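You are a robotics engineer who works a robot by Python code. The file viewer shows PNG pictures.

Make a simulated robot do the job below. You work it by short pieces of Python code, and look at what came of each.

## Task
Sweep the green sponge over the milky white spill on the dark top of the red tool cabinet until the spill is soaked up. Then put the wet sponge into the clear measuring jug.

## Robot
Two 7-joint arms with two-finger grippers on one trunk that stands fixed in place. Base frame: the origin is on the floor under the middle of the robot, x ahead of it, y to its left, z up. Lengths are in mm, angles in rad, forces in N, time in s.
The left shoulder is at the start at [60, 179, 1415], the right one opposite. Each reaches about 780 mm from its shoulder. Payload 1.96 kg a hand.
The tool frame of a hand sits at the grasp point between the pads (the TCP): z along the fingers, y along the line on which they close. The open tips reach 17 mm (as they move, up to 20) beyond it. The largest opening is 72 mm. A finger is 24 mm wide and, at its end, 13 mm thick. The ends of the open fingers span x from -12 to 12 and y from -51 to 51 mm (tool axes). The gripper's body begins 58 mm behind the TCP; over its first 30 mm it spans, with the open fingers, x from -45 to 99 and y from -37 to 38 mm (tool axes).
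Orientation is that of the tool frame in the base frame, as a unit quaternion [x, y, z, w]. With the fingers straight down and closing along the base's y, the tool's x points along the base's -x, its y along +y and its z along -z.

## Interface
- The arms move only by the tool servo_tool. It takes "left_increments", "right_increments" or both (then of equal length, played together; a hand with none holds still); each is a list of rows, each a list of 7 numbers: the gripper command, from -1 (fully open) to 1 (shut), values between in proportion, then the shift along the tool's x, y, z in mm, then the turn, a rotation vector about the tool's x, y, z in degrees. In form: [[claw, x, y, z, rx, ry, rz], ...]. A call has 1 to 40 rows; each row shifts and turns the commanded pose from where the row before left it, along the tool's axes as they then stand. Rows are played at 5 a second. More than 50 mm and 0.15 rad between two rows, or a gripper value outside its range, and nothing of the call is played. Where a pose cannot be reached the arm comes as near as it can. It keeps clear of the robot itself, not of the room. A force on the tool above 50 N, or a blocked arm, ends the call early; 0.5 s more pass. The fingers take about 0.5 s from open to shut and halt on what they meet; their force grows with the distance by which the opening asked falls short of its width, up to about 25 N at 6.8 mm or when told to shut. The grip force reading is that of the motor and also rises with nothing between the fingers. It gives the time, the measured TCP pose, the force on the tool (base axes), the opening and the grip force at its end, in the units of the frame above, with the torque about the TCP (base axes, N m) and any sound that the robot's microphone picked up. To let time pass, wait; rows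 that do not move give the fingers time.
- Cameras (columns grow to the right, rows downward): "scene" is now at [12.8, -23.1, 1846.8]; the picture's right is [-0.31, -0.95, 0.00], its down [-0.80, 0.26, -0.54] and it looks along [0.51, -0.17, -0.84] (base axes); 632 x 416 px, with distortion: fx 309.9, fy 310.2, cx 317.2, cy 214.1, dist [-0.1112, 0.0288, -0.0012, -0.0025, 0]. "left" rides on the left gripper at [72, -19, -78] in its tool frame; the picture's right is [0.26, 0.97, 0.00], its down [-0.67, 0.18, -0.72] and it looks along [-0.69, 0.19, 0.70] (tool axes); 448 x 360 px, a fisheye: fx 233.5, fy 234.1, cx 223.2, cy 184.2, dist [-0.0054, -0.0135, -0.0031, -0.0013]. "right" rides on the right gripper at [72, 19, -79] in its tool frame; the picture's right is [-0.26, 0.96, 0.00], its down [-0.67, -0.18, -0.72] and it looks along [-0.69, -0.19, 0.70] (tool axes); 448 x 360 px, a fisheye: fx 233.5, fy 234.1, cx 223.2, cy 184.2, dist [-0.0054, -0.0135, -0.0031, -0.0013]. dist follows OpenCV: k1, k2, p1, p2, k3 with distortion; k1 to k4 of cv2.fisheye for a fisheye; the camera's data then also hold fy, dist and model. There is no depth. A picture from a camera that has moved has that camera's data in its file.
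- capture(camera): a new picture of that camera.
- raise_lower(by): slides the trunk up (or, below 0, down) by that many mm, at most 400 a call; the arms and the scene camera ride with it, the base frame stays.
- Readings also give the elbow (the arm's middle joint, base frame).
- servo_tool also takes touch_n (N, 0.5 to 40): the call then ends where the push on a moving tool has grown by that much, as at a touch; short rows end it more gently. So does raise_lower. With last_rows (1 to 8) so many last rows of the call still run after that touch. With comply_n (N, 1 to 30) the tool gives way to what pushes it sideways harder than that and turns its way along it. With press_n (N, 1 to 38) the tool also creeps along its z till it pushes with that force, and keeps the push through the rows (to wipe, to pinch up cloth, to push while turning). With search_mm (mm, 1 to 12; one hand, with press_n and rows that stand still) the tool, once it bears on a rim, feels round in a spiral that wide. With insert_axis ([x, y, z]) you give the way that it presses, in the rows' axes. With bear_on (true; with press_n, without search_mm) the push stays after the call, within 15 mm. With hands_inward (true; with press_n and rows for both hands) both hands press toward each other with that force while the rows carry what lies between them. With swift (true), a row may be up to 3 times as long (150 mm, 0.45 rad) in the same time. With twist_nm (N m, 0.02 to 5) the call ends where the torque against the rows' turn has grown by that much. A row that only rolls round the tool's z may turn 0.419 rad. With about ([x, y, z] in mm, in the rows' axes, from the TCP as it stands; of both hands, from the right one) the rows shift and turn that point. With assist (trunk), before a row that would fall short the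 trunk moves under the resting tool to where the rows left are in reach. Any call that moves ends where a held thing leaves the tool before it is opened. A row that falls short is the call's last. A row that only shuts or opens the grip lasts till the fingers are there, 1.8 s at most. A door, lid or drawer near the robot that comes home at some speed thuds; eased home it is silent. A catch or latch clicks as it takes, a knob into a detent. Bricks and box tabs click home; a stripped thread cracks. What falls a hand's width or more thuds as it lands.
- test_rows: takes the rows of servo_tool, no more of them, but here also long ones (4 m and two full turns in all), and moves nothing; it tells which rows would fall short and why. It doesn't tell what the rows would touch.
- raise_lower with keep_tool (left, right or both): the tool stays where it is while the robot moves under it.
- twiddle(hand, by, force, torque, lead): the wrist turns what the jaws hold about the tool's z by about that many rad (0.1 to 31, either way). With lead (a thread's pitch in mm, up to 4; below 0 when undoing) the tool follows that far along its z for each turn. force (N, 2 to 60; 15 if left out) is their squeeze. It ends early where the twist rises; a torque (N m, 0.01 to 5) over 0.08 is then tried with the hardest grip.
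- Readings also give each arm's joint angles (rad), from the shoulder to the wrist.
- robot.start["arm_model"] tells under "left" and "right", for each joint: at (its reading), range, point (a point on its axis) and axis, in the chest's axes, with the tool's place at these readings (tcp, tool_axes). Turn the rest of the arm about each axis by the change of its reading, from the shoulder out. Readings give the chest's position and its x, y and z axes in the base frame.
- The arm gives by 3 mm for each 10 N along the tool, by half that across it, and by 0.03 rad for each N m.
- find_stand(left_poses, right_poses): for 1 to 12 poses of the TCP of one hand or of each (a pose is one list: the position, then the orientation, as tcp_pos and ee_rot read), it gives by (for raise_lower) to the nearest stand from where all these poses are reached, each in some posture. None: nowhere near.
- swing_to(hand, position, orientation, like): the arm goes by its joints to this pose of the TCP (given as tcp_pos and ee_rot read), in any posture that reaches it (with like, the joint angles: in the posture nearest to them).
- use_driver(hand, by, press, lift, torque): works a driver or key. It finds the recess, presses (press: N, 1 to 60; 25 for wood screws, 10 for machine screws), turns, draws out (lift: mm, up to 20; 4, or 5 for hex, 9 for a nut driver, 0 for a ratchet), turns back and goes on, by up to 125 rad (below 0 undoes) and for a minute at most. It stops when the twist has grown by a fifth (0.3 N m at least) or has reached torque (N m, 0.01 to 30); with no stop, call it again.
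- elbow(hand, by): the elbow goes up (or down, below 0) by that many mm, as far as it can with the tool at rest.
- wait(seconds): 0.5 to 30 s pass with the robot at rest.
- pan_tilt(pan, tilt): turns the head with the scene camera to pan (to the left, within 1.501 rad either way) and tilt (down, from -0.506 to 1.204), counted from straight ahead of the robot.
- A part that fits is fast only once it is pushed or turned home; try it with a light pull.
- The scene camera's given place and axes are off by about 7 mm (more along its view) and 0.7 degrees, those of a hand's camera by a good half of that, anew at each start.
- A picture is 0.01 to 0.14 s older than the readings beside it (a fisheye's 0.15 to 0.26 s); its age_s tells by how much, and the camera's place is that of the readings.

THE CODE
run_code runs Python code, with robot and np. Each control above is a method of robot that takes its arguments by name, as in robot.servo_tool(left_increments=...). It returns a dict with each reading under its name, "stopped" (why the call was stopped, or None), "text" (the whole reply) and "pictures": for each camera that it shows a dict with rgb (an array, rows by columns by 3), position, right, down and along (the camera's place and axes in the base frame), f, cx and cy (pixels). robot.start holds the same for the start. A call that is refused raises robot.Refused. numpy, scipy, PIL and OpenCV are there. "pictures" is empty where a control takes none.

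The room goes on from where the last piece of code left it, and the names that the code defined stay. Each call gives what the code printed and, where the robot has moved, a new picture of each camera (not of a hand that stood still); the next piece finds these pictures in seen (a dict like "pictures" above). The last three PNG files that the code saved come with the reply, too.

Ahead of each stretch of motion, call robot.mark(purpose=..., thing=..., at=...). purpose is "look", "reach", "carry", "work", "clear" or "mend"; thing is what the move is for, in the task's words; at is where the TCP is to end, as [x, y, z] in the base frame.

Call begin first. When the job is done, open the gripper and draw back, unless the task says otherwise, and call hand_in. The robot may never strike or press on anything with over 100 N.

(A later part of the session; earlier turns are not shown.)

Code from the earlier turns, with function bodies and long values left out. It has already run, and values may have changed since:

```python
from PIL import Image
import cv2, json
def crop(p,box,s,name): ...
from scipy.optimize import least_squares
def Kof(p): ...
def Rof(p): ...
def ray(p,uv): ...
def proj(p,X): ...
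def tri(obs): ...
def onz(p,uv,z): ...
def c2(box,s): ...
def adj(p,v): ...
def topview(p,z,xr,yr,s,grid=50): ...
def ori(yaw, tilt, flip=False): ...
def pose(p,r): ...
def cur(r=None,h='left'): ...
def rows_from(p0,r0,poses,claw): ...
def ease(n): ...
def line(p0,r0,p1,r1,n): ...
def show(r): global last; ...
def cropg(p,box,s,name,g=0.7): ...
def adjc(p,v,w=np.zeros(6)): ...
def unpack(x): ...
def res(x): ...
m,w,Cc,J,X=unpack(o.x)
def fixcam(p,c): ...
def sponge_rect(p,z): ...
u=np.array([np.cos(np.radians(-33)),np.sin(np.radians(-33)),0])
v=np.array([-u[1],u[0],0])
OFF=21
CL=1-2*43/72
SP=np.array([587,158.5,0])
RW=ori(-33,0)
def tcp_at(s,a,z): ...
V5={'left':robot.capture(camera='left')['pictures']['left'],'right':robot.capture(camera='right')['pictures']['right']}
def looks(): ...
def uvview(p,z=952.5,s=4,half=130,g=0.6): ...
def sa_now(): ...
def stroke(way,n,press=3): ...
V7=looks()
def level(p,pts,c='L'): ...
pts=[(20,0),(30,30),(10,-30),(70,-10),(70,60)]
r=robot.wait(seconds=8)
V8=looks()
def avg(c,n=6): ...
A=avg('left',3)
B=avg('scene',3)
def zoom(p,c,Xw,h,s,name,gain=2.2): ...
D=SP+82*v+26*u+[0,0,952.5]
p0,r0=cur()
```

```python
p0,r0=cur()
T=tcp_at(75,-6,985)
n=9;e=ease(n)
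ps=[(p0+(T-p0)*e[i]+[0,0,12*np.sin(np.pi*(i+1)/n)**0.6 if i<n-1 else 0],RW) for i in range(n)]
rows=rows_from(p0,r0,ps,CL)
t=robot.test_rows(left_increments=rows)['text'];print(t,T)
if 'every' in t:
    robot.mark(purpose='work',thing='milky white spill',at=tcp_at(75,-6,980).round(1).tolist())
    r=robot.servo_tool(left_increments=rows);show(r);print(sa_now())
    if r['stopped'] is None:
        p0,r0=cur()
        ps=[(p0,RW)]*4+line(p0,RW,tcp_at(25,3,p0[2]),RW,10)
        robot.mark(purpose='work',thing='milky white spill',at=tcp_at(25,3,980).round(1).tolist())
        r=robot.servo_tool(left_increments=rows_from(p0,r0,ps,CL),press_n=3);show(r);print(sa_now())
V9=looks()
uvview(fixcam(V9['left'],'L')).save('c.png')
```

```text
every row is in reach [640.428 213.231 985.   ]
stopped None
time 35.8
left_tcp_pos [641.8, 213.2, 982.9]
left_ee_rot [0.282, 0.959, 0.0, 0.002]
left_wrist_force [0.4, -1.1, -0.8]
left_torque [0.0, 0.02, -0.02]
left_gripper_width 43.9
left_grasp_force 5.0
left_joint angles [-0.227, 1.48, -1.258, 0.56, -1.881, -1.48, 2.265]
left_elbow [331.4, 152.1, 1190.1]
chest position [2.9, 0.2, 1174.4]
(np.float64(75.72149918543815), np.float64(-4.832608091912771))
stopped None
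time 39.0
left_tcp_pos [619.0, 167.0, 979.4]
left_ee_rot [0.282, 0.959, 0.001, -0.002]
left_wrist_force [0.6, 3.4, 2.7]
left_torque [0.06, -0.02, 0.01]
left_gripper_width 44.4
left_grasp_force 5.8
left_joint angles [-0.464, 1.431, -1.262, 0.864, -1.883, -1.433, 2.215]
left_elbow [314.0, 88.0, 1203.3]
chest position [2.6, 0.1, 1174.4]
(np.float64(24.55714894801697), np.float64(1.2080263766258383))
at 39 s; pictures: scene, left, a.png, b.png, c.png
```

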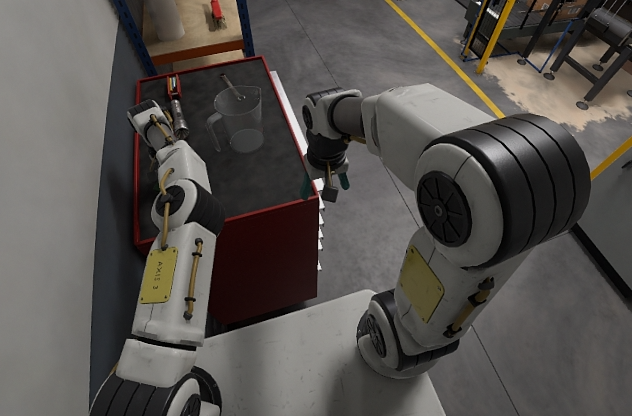

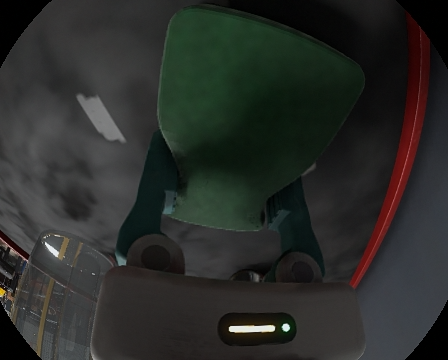

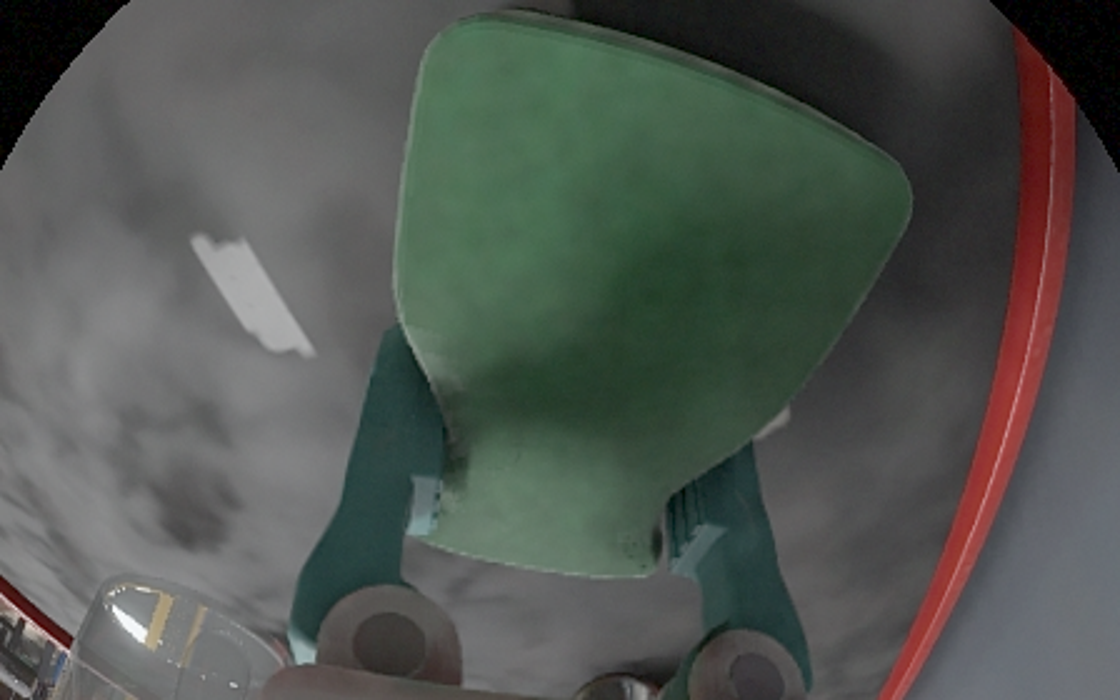

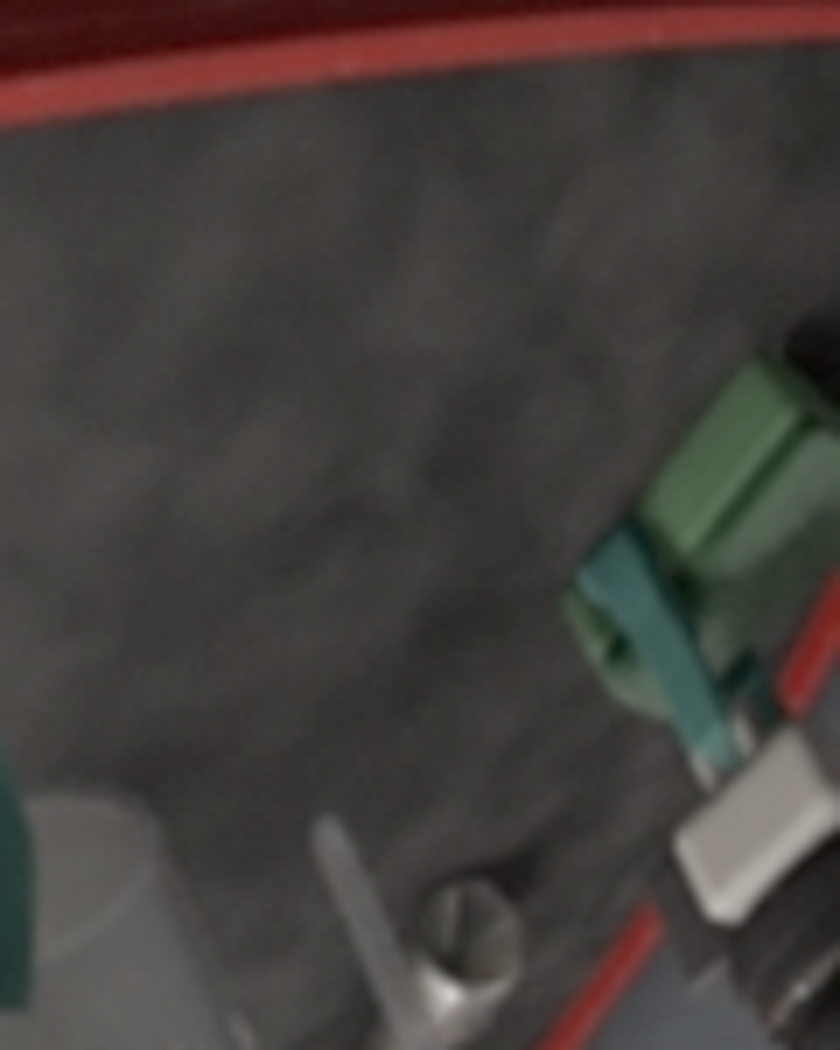

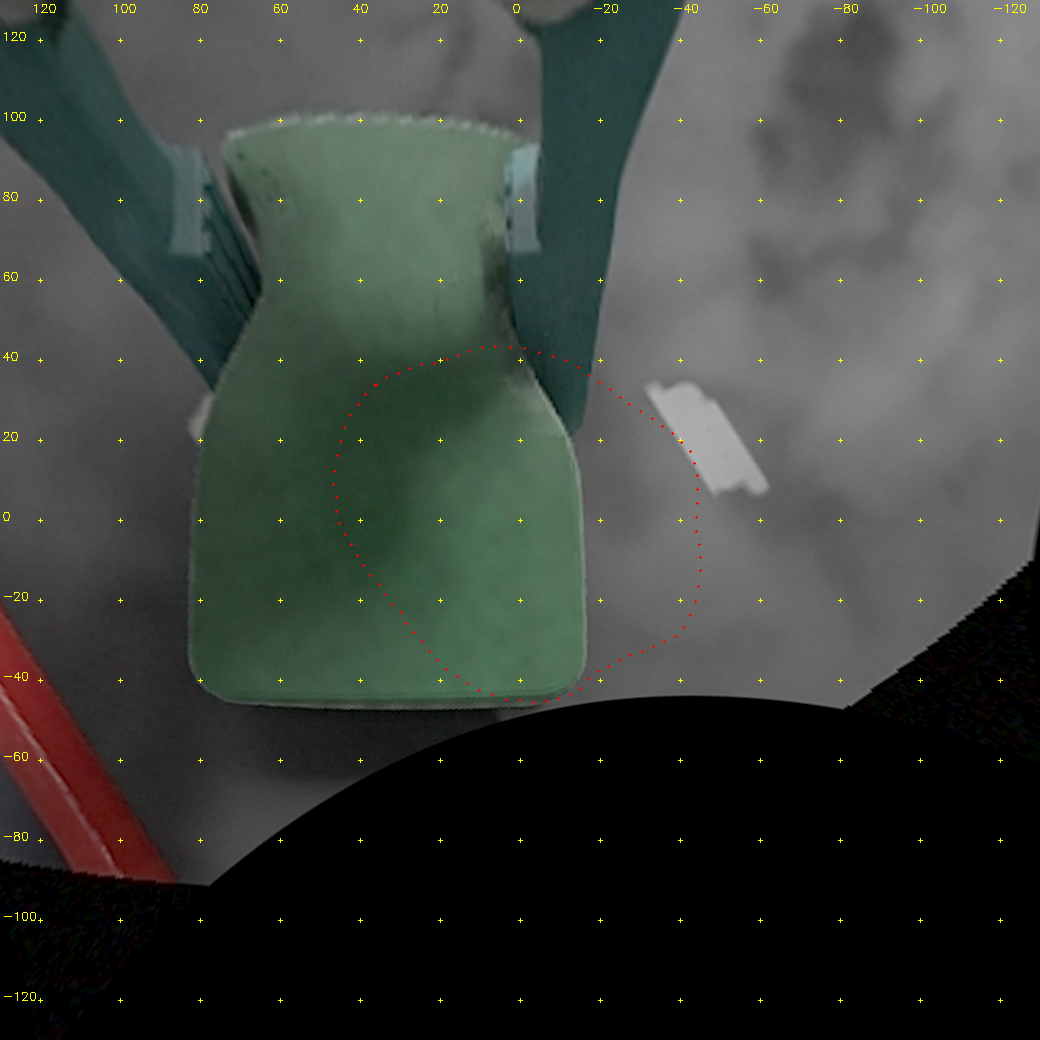

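```python
from scipy.interpolate import PchipInterpolator
from scipy.spatial import cKDTree
JC=np.array([J[0],J[1]])
def jugpts():
    o=[]
    for z in np.linspace(953,J[2],40):
        rad=48.5+(J[3]-48.5)*(z-953)/(J[2]-953)
        o+=[(JC[0]+rad*np.cos(t),JC[1]+rad*np.sin(t),z) for t in np.linspace(0,2*np.pi,120)]
    d=np.array([660,50])-JC;d/=np.linalg.norm(d);n=np.array([-d[1],d[0]])
    for rad in np.linspace(60,104,12):
        for z in np.linspace(985,1093,25):
            for w in(-10,10): o.append((*(JC+rad*d+w*n),z))
    return np.array(o)
JT=cKDTree(jugpts())
def box(x,y,z,st=4): return np.array(np.meshgrid(*[np.linspace(a,b,int((b-a)/st)+2) for a,b in(x,y,z)])).reshape(3,-1).T
parts={'sponge':np.r_[box((15,70),(-33,33),(-7,29)),box((-28,15),(-27,27),(-7,29))],
'fing':np.r_[box((-12,12),(22,38),(-58,20)),box((-12,12),(-38,-22),(-58,20))],
'open':np.r_[box((-12,12),(36,51),(-25,17)),box((-12,12),(-51,-36),(-25,17)),box((-12,12),(25,45),(-58,-25)),box((-12,12),(-45,-25),(-58,-25))],
'body':np.r_[box((-45,99),(-38,38),(-88,-58)),box((-55,99),(-55,55),(-130,-88),8)]}
def clear(p,r): return {k:(round(float(JT.query(p+r.apply(q))[0].min()),1),round(float((p+r.apply(q))[:,2].min()))) for k,q in parts.items()}
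p0,r0=cur()
Wp=np.array([[*p0,-33,0],[620,161,1040,-32,8],[640,122,1140,-27,35],[674,42,1196,-22,58],[702,-35,1198,-19,68]])
t=np.r_[0,np.cumsum(np.linalg.norm(np.diff(Wp[:,:3],axis=0),axis=1))];f=PchipInterpolator(t/t[-1],Wp)
carry=[(q[:3],ori(q[3],q[4])) for q in f(ease(17))]
for p,r_ in carry: print(p.round(),clear(p,r_))
rows=rows_from(p0,r0,carry,CL);print(np.abs(np.array(rows)).max(0))
print(robot.test_rows(left_increments=rows_from(p0,r0,carry+[(np.array([702,-35,1105]),ori(-19,68))],CL))['text'])
u2=np.array([np.cos(np.radians(-19)),np.sin(np.radians(-19)),0])
for T_ in(55,62,68,75):
  for d in(-4,0,4):
    for z in(1100,1108):
        print(T_,d,z,clear(np.r_[JC,z]+d*u2,ori(-19,T_)))
```

```text
[619. 167. 987.] {'sponge': (76.3, 958), 'fing': (84.5, 967), 'open': (78.8, 970), 'body': (40.2, 1044)}
[ 619.  166. 1000.] {'sponge': (75.0, 969), 'fing': (83.1, 980), 'open': (77.4, 983), 'body': (41.2, 1055)}
[ 619.  164. 1017.] {'sponge': (71.9, 983), 'fing': (80.5, 996), 'open': (75.0, 999), 'body': (45.2, 1068)}
[ 620.  161. 1037.] {'sponge': (67.9, 999), 'fing': (76.7, 1016), 'open': (71.3, 1019), 'body': (58.4, 1082)}
[ 622.  157. 1060.] {'sponge': (61.4, 1017), 'fing': (70.4, 1038), 'open': (65.1, 1041), 'body': (66.6, 1096)}
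[ 626.  149. 1086.] {'sponge': (50.7, 1036), 'fing': (59.7, 1063), 'open': (54.3, 1066), 'body': (82.7, 1110)}
[ 632.  138. 1112.] {'sponge': (37.0, 1055), 'fing': (46.0, 1089), 'open': (40.8, 1091), 'body': (103.1, 1121)}
[ 638.  125. 1135.] {'sponge': (39.0, 1073), 'fing': (43.7, 1112), 'open': (41.7, 1114), 'body': (117.8, 1129)}
[ 646.  109. 1156.] {'sponge': (39.0, 1088), 'fing': (46.7, 1133), 'open': (48.1, 1135), 'body': (122.8, 1136)}
[ 655.   88. 1175.] {'sponge': (32.1, 1104), 'fing': (60.0, 1153), 'open': (62.1, 1155), 'body': (119.0, 1142)}
[ 665.   64. 1190.] {'sponge': (24.4, 1117), 'fing': (70.8, 1168), 'open': (71.8, 1170), 'body': (106.2, 1145)}
[ 674.   42. 1196.] {'sponge': (25.9, 1121), 'fing': (75.7, 1175), 'open': (77.5, 1177), 'body': (87.8, 1143)}
[ 682.   21. 1197.] {'sponge': (22.1, 1122), 'fing': (78.5, 1177), 'open': (83.4, 1178), 'body': (70.1, 1138)}
[ 689.    2. 1198.] {'sponge': (22.4, 1122), 'fing': (78.5, 1178), 'open': (80.3, 1179), 'body': (55.8, 1134)}
[ 695.  -14. 1198.] {'sponge': (23.6, 1122), 'fing': (79.4, 1179), 'open': (80.5, 1180), 'body': (46.6, 1131)}
[ 699.  -27. 1198.] {'sponge': (29.7, 1122), 'fing': (80.9, 1179), 'open': (80.9, 1180), 'body': (44.4, 1129)}
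[ 702.  -35. 1198.] {'sponge': (34.7, 1122), 'fing': (82.1, 1179), 'open': (81.3, 1181), 'body': (43.1, 1128)}
[ 0.194 26.293 17.296 23.492  1.039  7.473  1.318]
every row is in reach
55 -4 1100 {'sponge': (0.6, 1026), 'fing': (10.7, 1079), 'open': (2.5, 1080), 'body': (13.1, 1052)}
55 -4 1108 {'sponge': (0.4, 1034), 'fing': (16.1, 1087), 'open': (6.2, 1088), 'body': (17.8, 1060)}
55 0 1100 {'sponge': (1.1, 1026), 'fing': (12.6, 1079), 'open': (4.0, 1080), 'body': (9.9, 1052)}
55 0 1108 {'sponge': (0.7, 1034), 'fing': (16.2, 1087), 'open': (6.1, 1088), 'body': (14.4, 1060)}
55 4 1100 {'sponge': (2.1, 1026), 'fing': (12.5, 1079), 'open': (2.6, 1080), 'body': (6.5, 1052)}
55 4 1108 {'sponge': (2.6, 1034), 'fing': (14.2, 1087), 'open': (4.9, 1088), 'body': (11.2, 1060)}
62 -4 1100 {'sponge': (1.9, 1025), 'fing': (7.3, 1080), 'open': (0.9, 1081), 'body': (9.6, 1040)}
62 -4 1108 {'sponge': (1.9, 1033), 'fing': (13.6, 1088), 'open': (5.6, 1089), 'body': (13.3, 1048)}
62 0 1100 {'sponge': (4.2, 1025), 'fing': (9.1, 1080), 'open': (2.0, 1081), 'body': (6.0, 1040)}
62 0 1108 {'sponge': (4.7, 1033), 'fing': (15.3, 1088), 'open': (6.2, 1089), 'body': (9.8, 1048)}
62 4 1100 {'sponge': (7.0, 1025), 'fing': (10.7, 1080), 'open': (3.3, 1081), 'body': (2.8, 1040)}
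62 4 1108 {'sponge': (7.6, 1033), 'fing': (14.7, 1088), 'open': (4.9, 1089), 'body': (6.2, 1048)}
68 -4 1100 {'sponge': (5.6, 1024), 'fing': (4.0, 1081), 'open': (1.3, 1083), 'body': (7.0, 1030)}
68 -4 1108 {'sponge': (6.1, 1032), 'fing': (10.8, 1089), 'open': (4.7, 1091), 'body': (10.0, 1038)}
68 0 1100 {'sponge': (8.4, 1024), 'fing': (5.4, 1081), 'open': (1.8, 1083), 'body': (3.7, 1030)}
68 0 1108 {'sponge': (9.0, 1032), 'fing': (12.2, 1089), 'open': (5.8, 1091), 'body': (6.4, 1038)}
68 4 1100 {'sponge': (11.0, 1024), 'fing': (6.7, 1081), 'open': (3.3, 1083), 'body': (1.0, 1030)}
68 4 1108 {'sponge': (11.6, 1032), 'fing': (13.6, 1089), 'open': (4.8, 1091), 'body': (3.0, 1038)}
75 -4 1100 {'sponge': (10.7, 1025), 'fing': (0.3, 1083), 'open': (0.9, 1084), 'body': (5.0, 1019)}
75 -4 1108 {'sponge': (11.3, 1033), 'fing': (6.9, 1091), 'open': (2.7, 1092), 'body': (7.0, 1027)}
75 0 1100 {'sponge': (13.2, 1025), 'fing': (1.0, 1083), 'open': (0.5, 1084), 'body': (1.8, 1019)}
75 0 1108 {'sponge': (13.8, 1033), 'fing': (7.9, 1091), 'open': (3.7, 1092), 'body': (3.4, 1027)}
75 4 1100 {'sponge': (14.2, 1025), 'fing': (1.7, 1083), 'open': (1.0, 1084), 'body': (1.0, 1019)}
75 4 1108 {'sponge': (14.8, 1033), 'fing': (8.8, 1091), 'open': (4.6, 1092), 'body': (0.9, 1027)}
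at 39 s; pictures: scene
```

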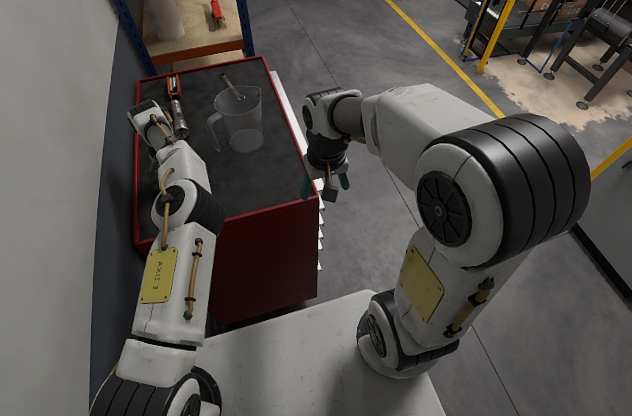

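```python
robot.mark(purpose='carry',thing='wet sponge to the clear measuring jug',at=[702,-35,1198])
r=robot.servo_tool(left_increments=rows);show(r)
V10={c:avg(c,2) for c in('left','right','scene')}
cropg(V10['left'],(0,0,448,300),2.5,'a.png',0.7)
cropg(V10['scene'],(120,30,330,260),4.5,'b.png')
uvview(fixcam(V10['right'],'R')).save('c.png')
```

```text
stopped None
time 43.5
left_tcp_pos [702.8, -35.6, 1199.7]
left_ee_rot [0.138, 0.818, -0.093, 0.55]
left_wrist_force [-0.8, 0.5, -1.1]
left_torque [-0.01, 0.03, -0.01]
left_gripper_width 43.9
left_grasp_force 5.0
left_joint angles [-0.97, 1.065, -1.229, 1.274, -1.11, -0.548, 1.958]
left_elbow [223.6, -2.6, 1295.8]
chest position [2.0, -2.0, 1174.8]
at 44 s; pictures: scene, left, a.png, b.png, c.png
```

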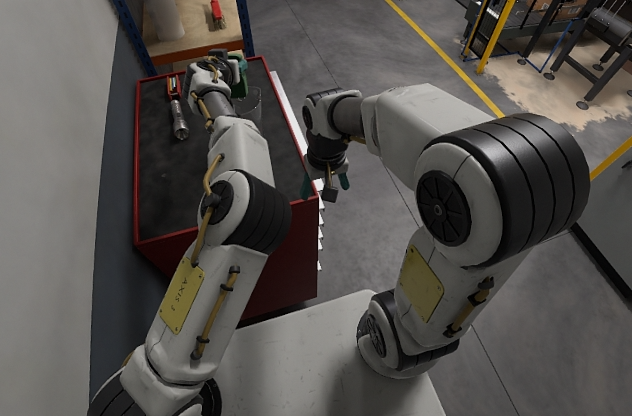

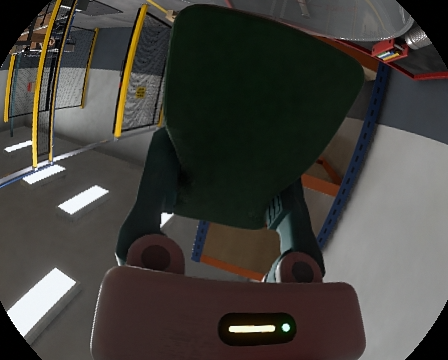

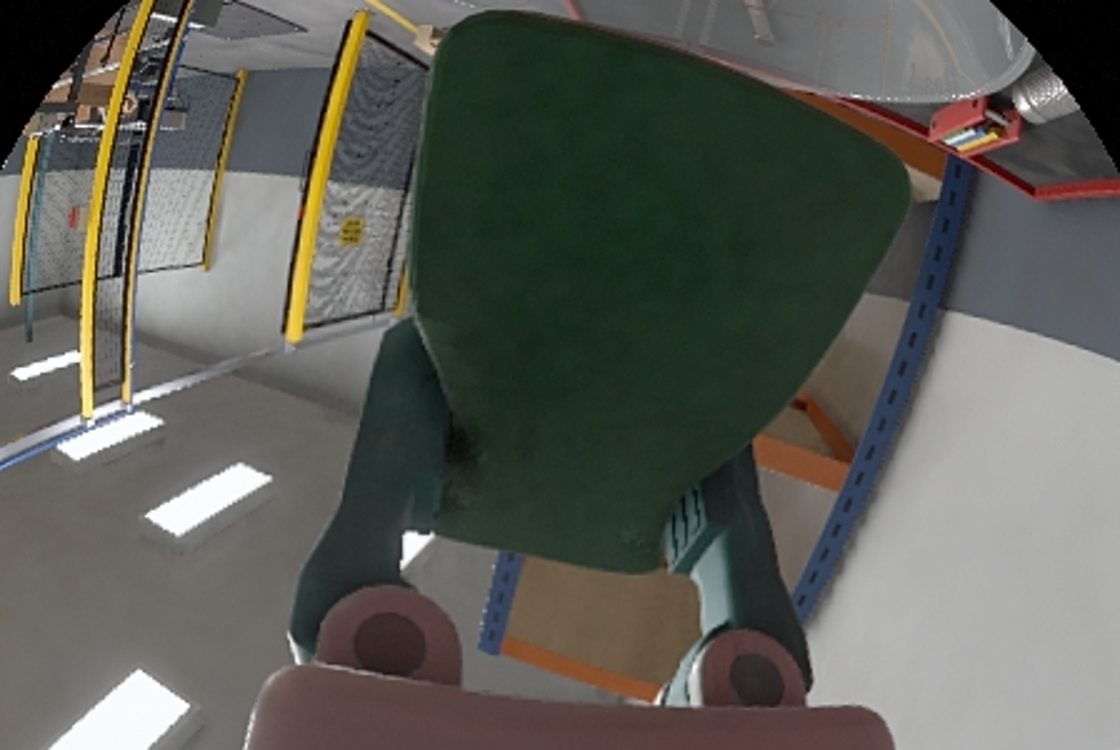

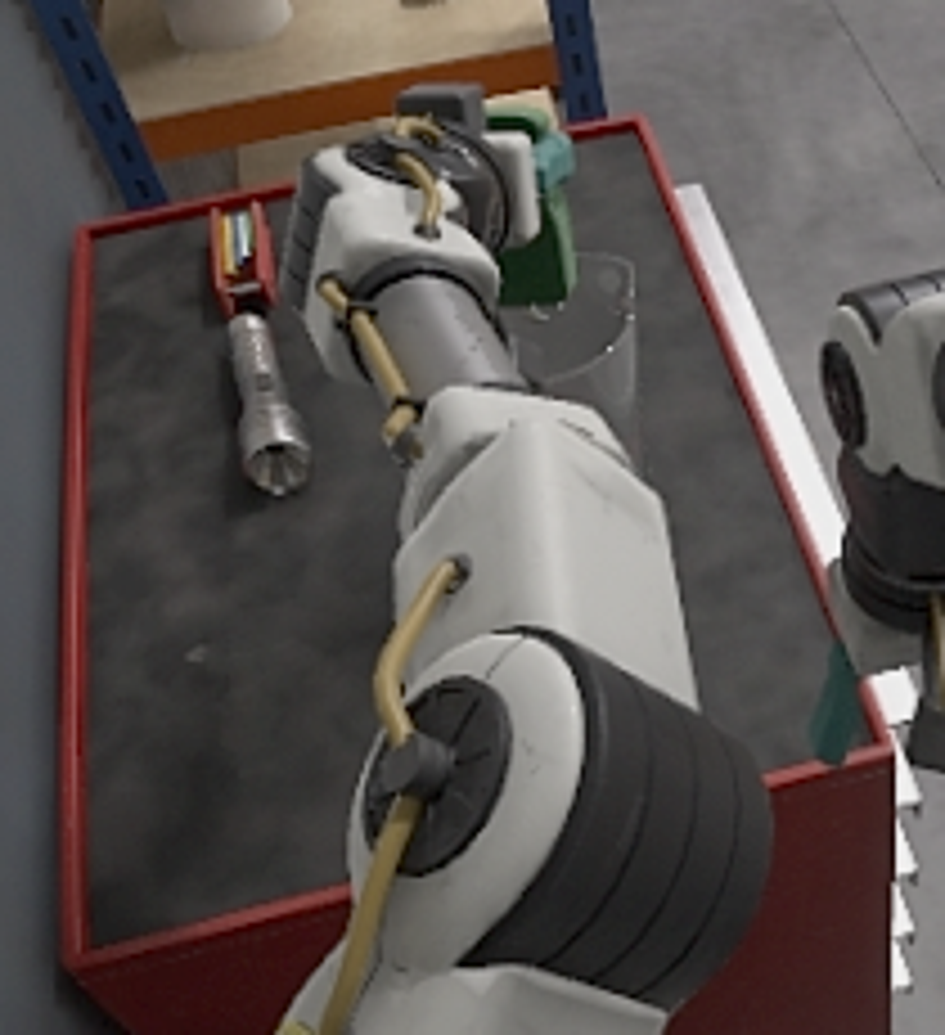

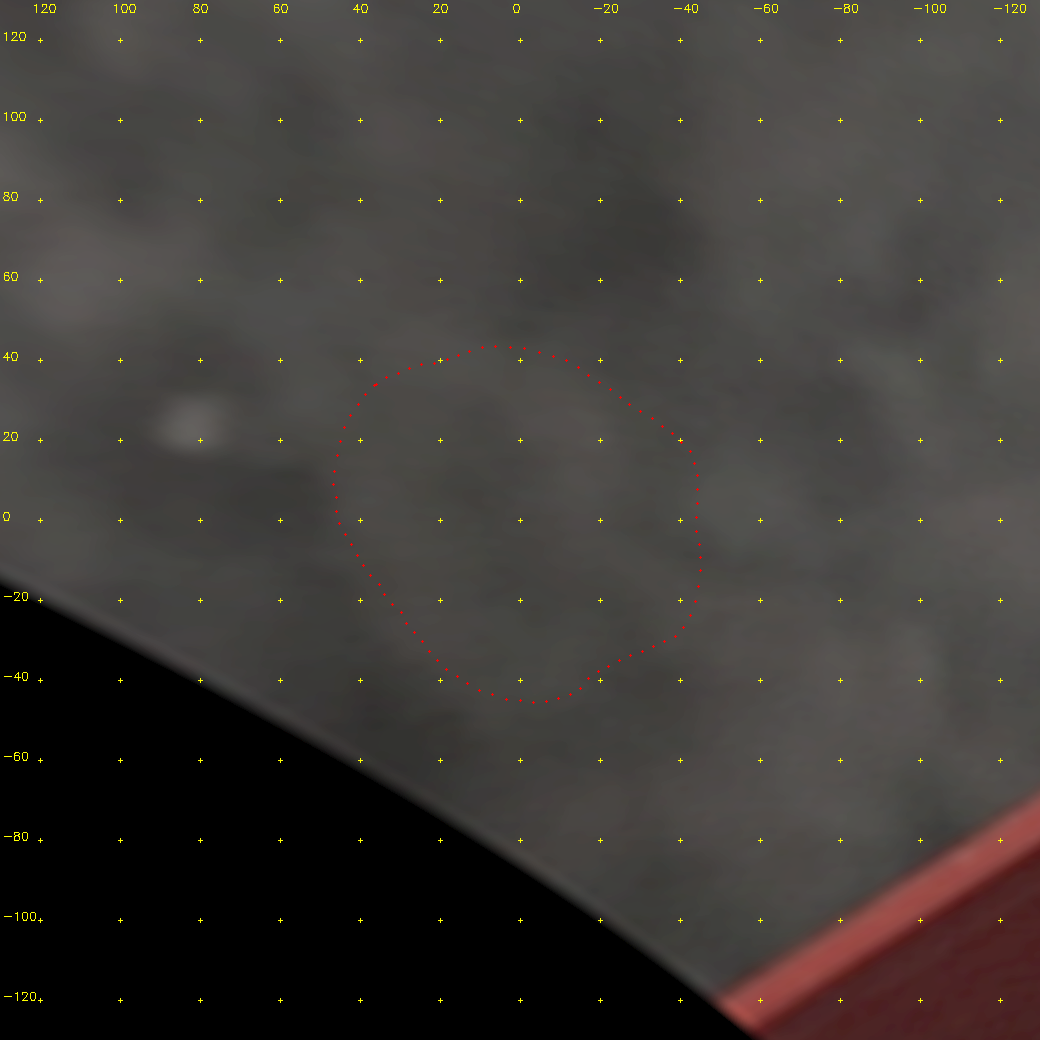

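```python
def overlay(p,c,boxx,s,name,g=0.7):
    q=fixcam(p,c)
    im=Image.fromarray((255*(p['rgb']/255.)**g).astype(np.uint8)).crop(boxx)
    im=np.array(im.resize((int(im.width*s),int(im.height*s)),Image.BICUBIC))
    def dots(X,col):
        for x,y in proj(q,X): cv2.circle(im,(int((x+.5-boxx[0])*s),int((y+.5-boxx[1])*s)),2,col,-1)
    tt=np.linspace(0,2*np.pi,49)
    dots(np.c_[J[0]+J[3]*np.cos(tt),J[1]+J[3]*np.sin(tt),0*tt+J[2]],(255,255,0))
    dots(np.c_[J[0]+J[5]*np.cos(tt),J[1]+J[5]*np.sin(tt),0*tt+J[4]],(0,255,255))
    p0,r0=cur()
    dots(p0+r0.apply([[x,y,z] for x in(-27,69) for y in(-32,32) for z in(-5,28)]),(255,0,255))
    Image.fromarray(im).save(name)
overlay(V10['left'],'L',(100,0,448,260),3,'a.png')
overlay(V10['right'],'R',(298,180,448,360),6,'b.png')
overlay(V10['scene'],'S',(180,30,290,160),8,'c.png')
```

```text
at 44 s; pictures: a.png, b.png, c.png
```

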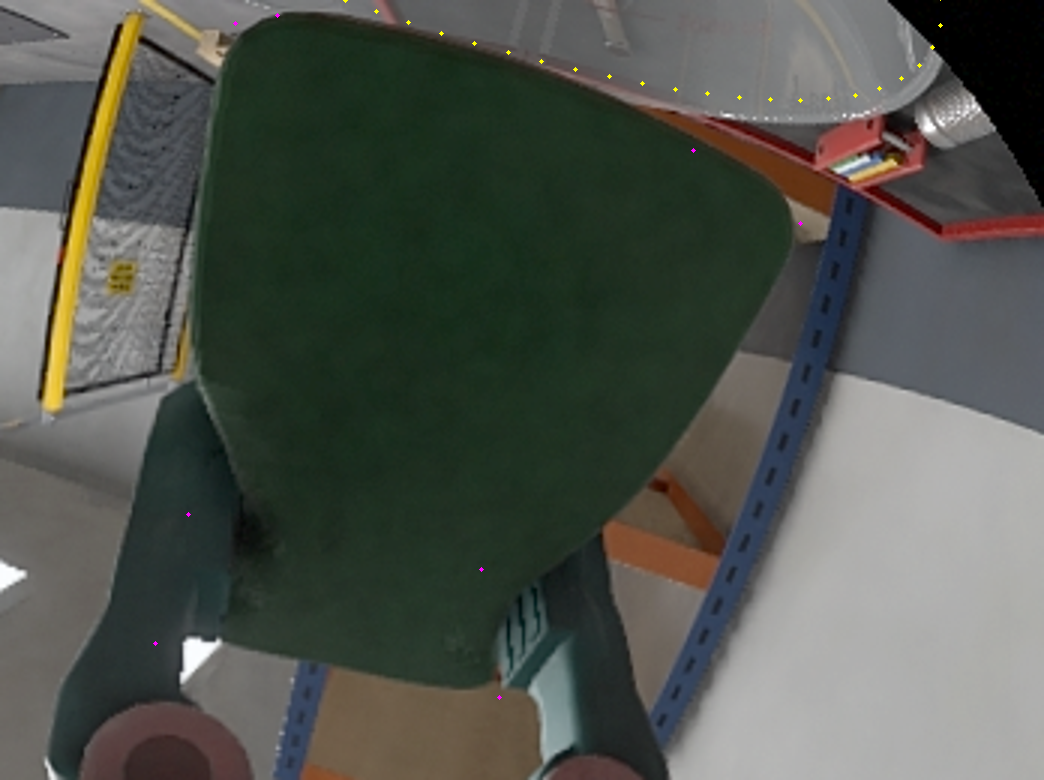

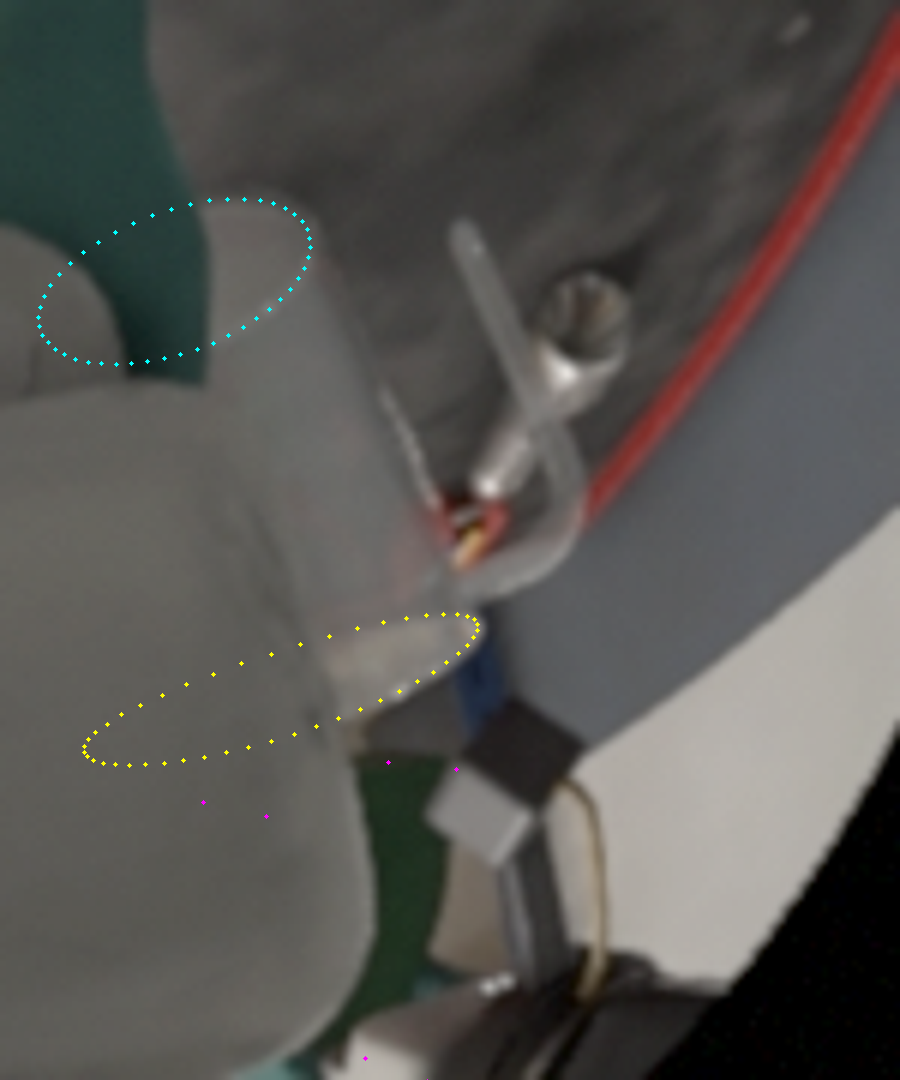

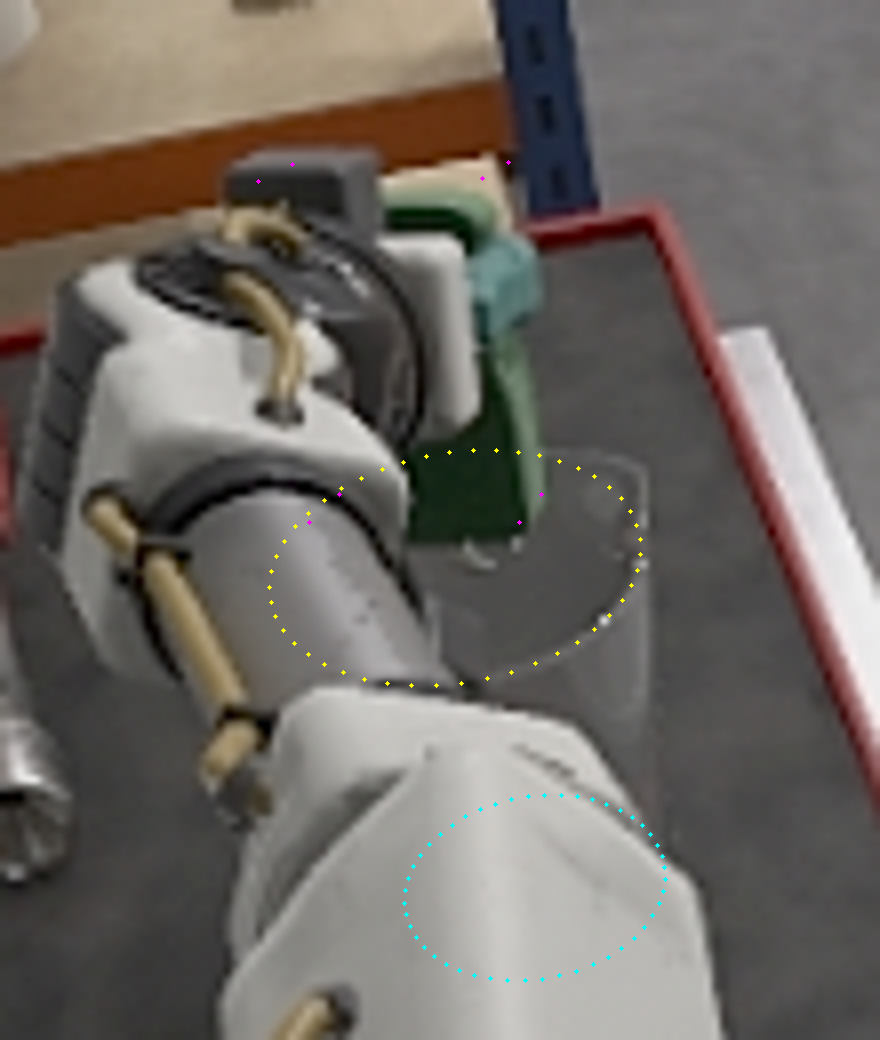

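```python
p0,r0=cur()
T=np.array([702.0,-35.2,1114]);RJ=ori(-19,68)
robot.mark(purpose='carry',thing='wet sponge into the clear measuring jug',at=T.tolist())
n=19
r=robot.servo_tool(left_increments=rows_from(p0,r0,[(p0+(T-p0)*e,RJ) for e in 0.5*ease(n)+0.5*np.arange(1,n+1)/n],CL),touch_n=2.5);show(r)
V11={c:avg(c,2) for c in('left','right','scene')}
overlay(V11['left'],'L',(0,0,448,360),2.5,'a.png')
overlay(V11['right'],'R',(298,180,448,360),6,'b.png')
overlay(V11['scene'],'S',(140,50,290,200),7,'c.png')
```

```text
stopped None
time 47.9
left_tcp_pos [701.0, -37.4, 1111.3]
left_ee_rot [0.136, 0.817, -0.092, 0.552]
left_wrist_force [0.2, 0.4, 0.0]
left_torque [0.01, -0.01, 0.0]
left_gripper_width 43.9
left_grasp_force 4.9
left_joint angles [-0.99, 1.236, -1.196, 1.347, -0.716, -0.545, 1.679]
left_elbow [230.6, -19.3, 1251.4]
chest position [2.8, -0.8, 1174.1]
at 48 s; pictures: scene, left, a.png, b.png, c.png
```

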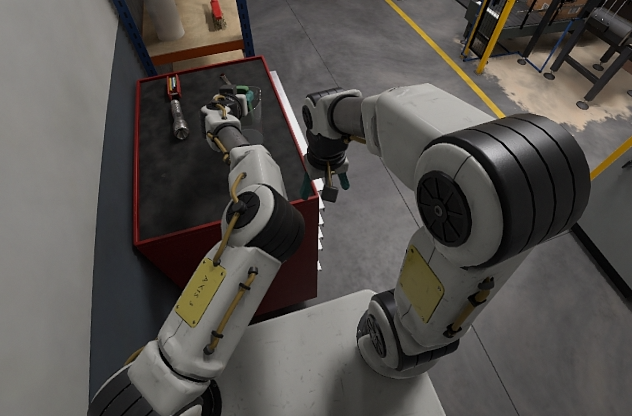

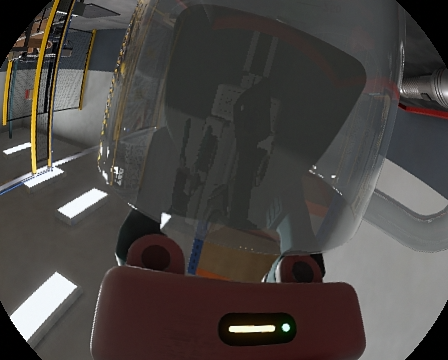

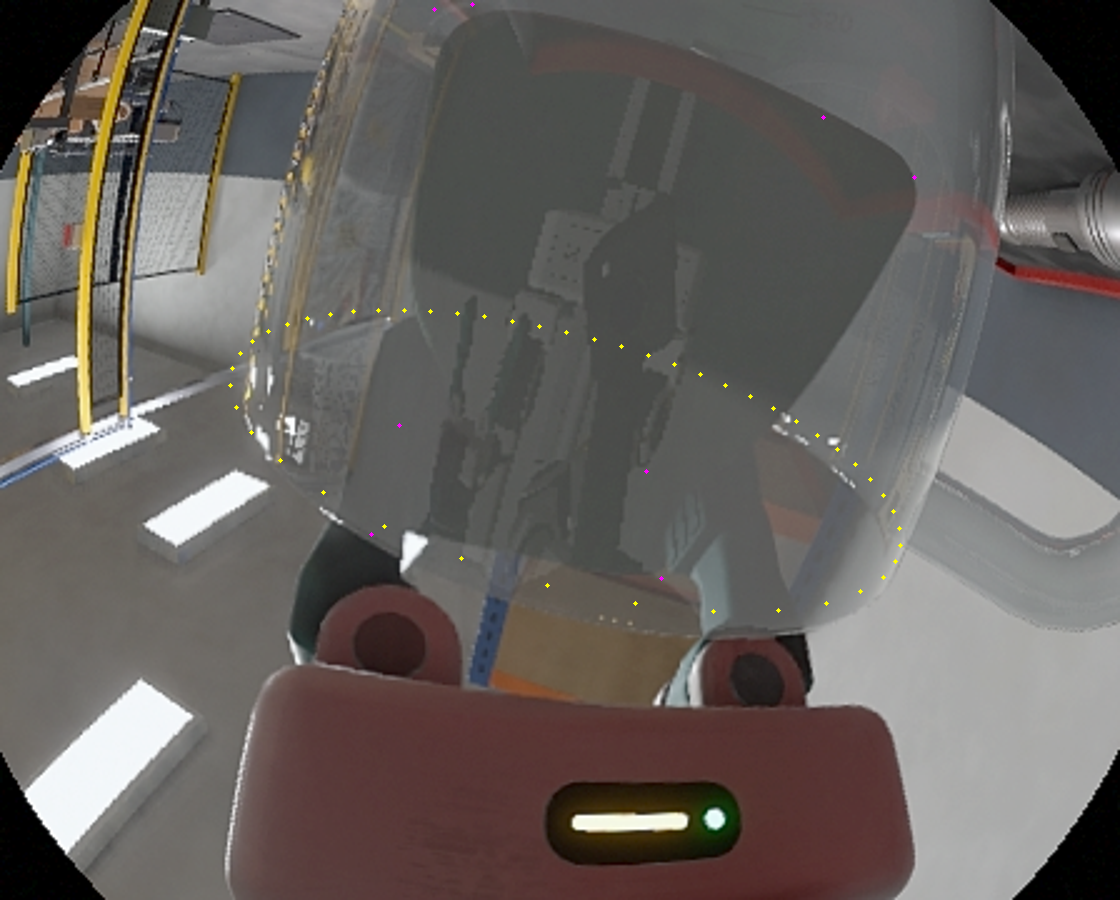

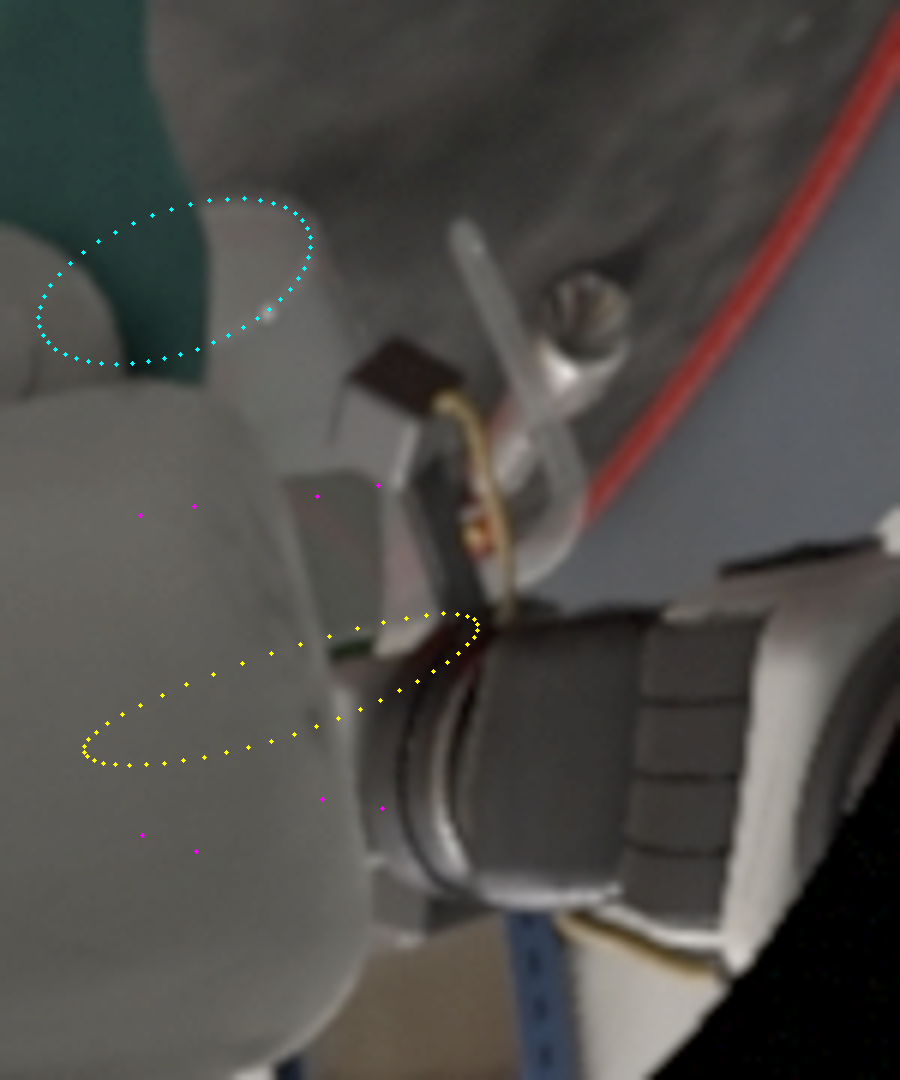

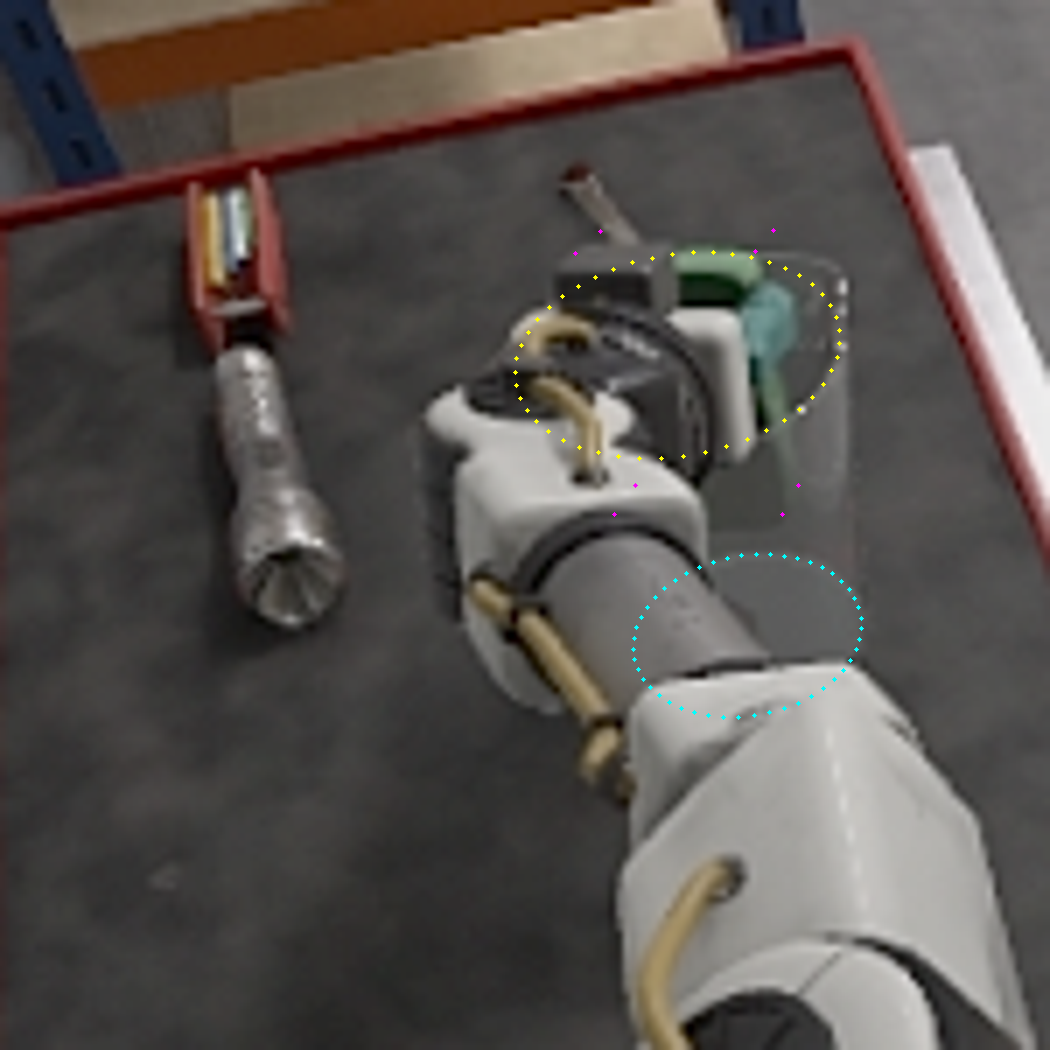

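```python
q=fixcam(V11['left'],'L');cv=c2((0,0),2.5)
rp=[cv(*a) for a in[(250,405),(262,440),(326,514),(400,556),(500,594),(610,622),(700,636),(800,632),(870,600),(900,545),(845,478),(790,432),(385,322),(320,342),(270,370)]]
def rr_(x):
    tt=np.linspace(0,2*np.pi,3000);e=proj(q,np.c_[x[0]+59.5*np.cos(tt),x[1]+59.5*np.sin(tt),0*tt+x[2]])
    return cKDTree(e).query(rp)[0]
o2=least_squares(rr_,[702.7,-35.2,1102],diff_step=None,x_scale=1,loss='soft_l1');print(o2.x,o2.fun)
p0,r0=cur();dlt=o2.x-J[:3];print('rim centre in tool',r0.inv().apply(o2.x-p0))
for dy in(0,2,4,6): print(dy,clear(p0-dlt+r0.apply([0,dy,0]),r0))
```

```text
[ 705.732  -33.144 1103.993] [0.569 0.208 1.713 0.702 0.719 1.093 0.035 0.44  1.107 2.42  1.261 0.621 2.58  1.303 1.686]
rim centre in tool [5.622 5.561 5.599]
0 {'sponge': (2.9, 1031), 'fing': (7.9, 1088), 'open': (1.3, 1089), 'body': (8.8, 1037)}
2 {'sponge': (4.3, 1031), 'fing': (8.8, 1088), 'open': (1.9, 1089), 'body': (8.8, 1037)}
4 {'sponge': (5.6, 1031), 'fing': (9.5, 1088), 'open': (3.1, 1089), 'body': (8.8, 1037)}
6 {'sponge': (6.3, 1031), 'fing': (10.0, 1088), 'open': (3.8, 1089), 'body': (8.8, 1037)}
at 48 s; pictures: none, as the robot has not moved
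```

```python
p0,r0=cur()
T=p0+r0.apply([0,5,0])+2*u2
robot.mark(purpose='clear',thing='wet sponge in the clear measuring jug',at=T.round(1).tolist())
cl=[1-2*w/72 for w in(47,52,57,62,66,70,70)]
ps=[(p0+(T-p0)*e,r0) for e in(0.5,1,1,1,1,1,1)]
r=robot.servo_tool(left_increments=rows_from(p0,r0,ps,cl));show(r);print(r['text'][-500:])
V12={c:avg(c,2) for c in('left','right','scene')}
overlay(V12['left'],'L',(0,0,448,360),2.5,'a.png')
overlay(V12['right'],'R',(298,180,448,360),6,'b.png')
overlay(V12['scene'],'S',(140,50,290,200),7,'c.png')
```

```text
stopped None
time 49.4
left_tcp_pos [706.3, -32.5, 1111.8]
left_ee_rot [0.138, 0.817, -0.093, 0.552]
left_wrist_force [0.3, -0.7, -0.3]
left_torque [-0.01, -0.04, -0.02]
left_gripper_width 69.7
left_grasp_force 0.0
left_joint angles [-0.963, 1.236, -1.189, 1.325, -0.733, -0.555, 1.684]
left_elbow [234.6, -15.8, 1250.0]
chest position [2.7, -0.7, 1174.1]
 [-0.1, 0.3, -0.7]
right_mean force: [0.01, -0.08, -0.24]
right_torque: [0.01, 0.02, 0.03]
right_gripper_width: 71.9
right_grasp_force: 0.1
right_joint angles: [0.024, -0.01, 0.093, 2.187, 0.002, 0.962, 0.07]
right_elbow: [93.5, -175.3, 1447.0]
left joints allow a turn about the tool's z of: [2.793, -5.585]
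trunk travel left (down, up): [-720.0, 270.0]
chest position: [2.7, -0.7, 1174.1]
chest axes: [[1.0, 0.0, -0.0019], [0.0, 1.0, 0.0007], [0.0019, -0.0007, 1.0]]
head pan, tilt: [-0.312, 1.002]
at 49 s; pictures: scene, left, a.png, b.png, c.png
```

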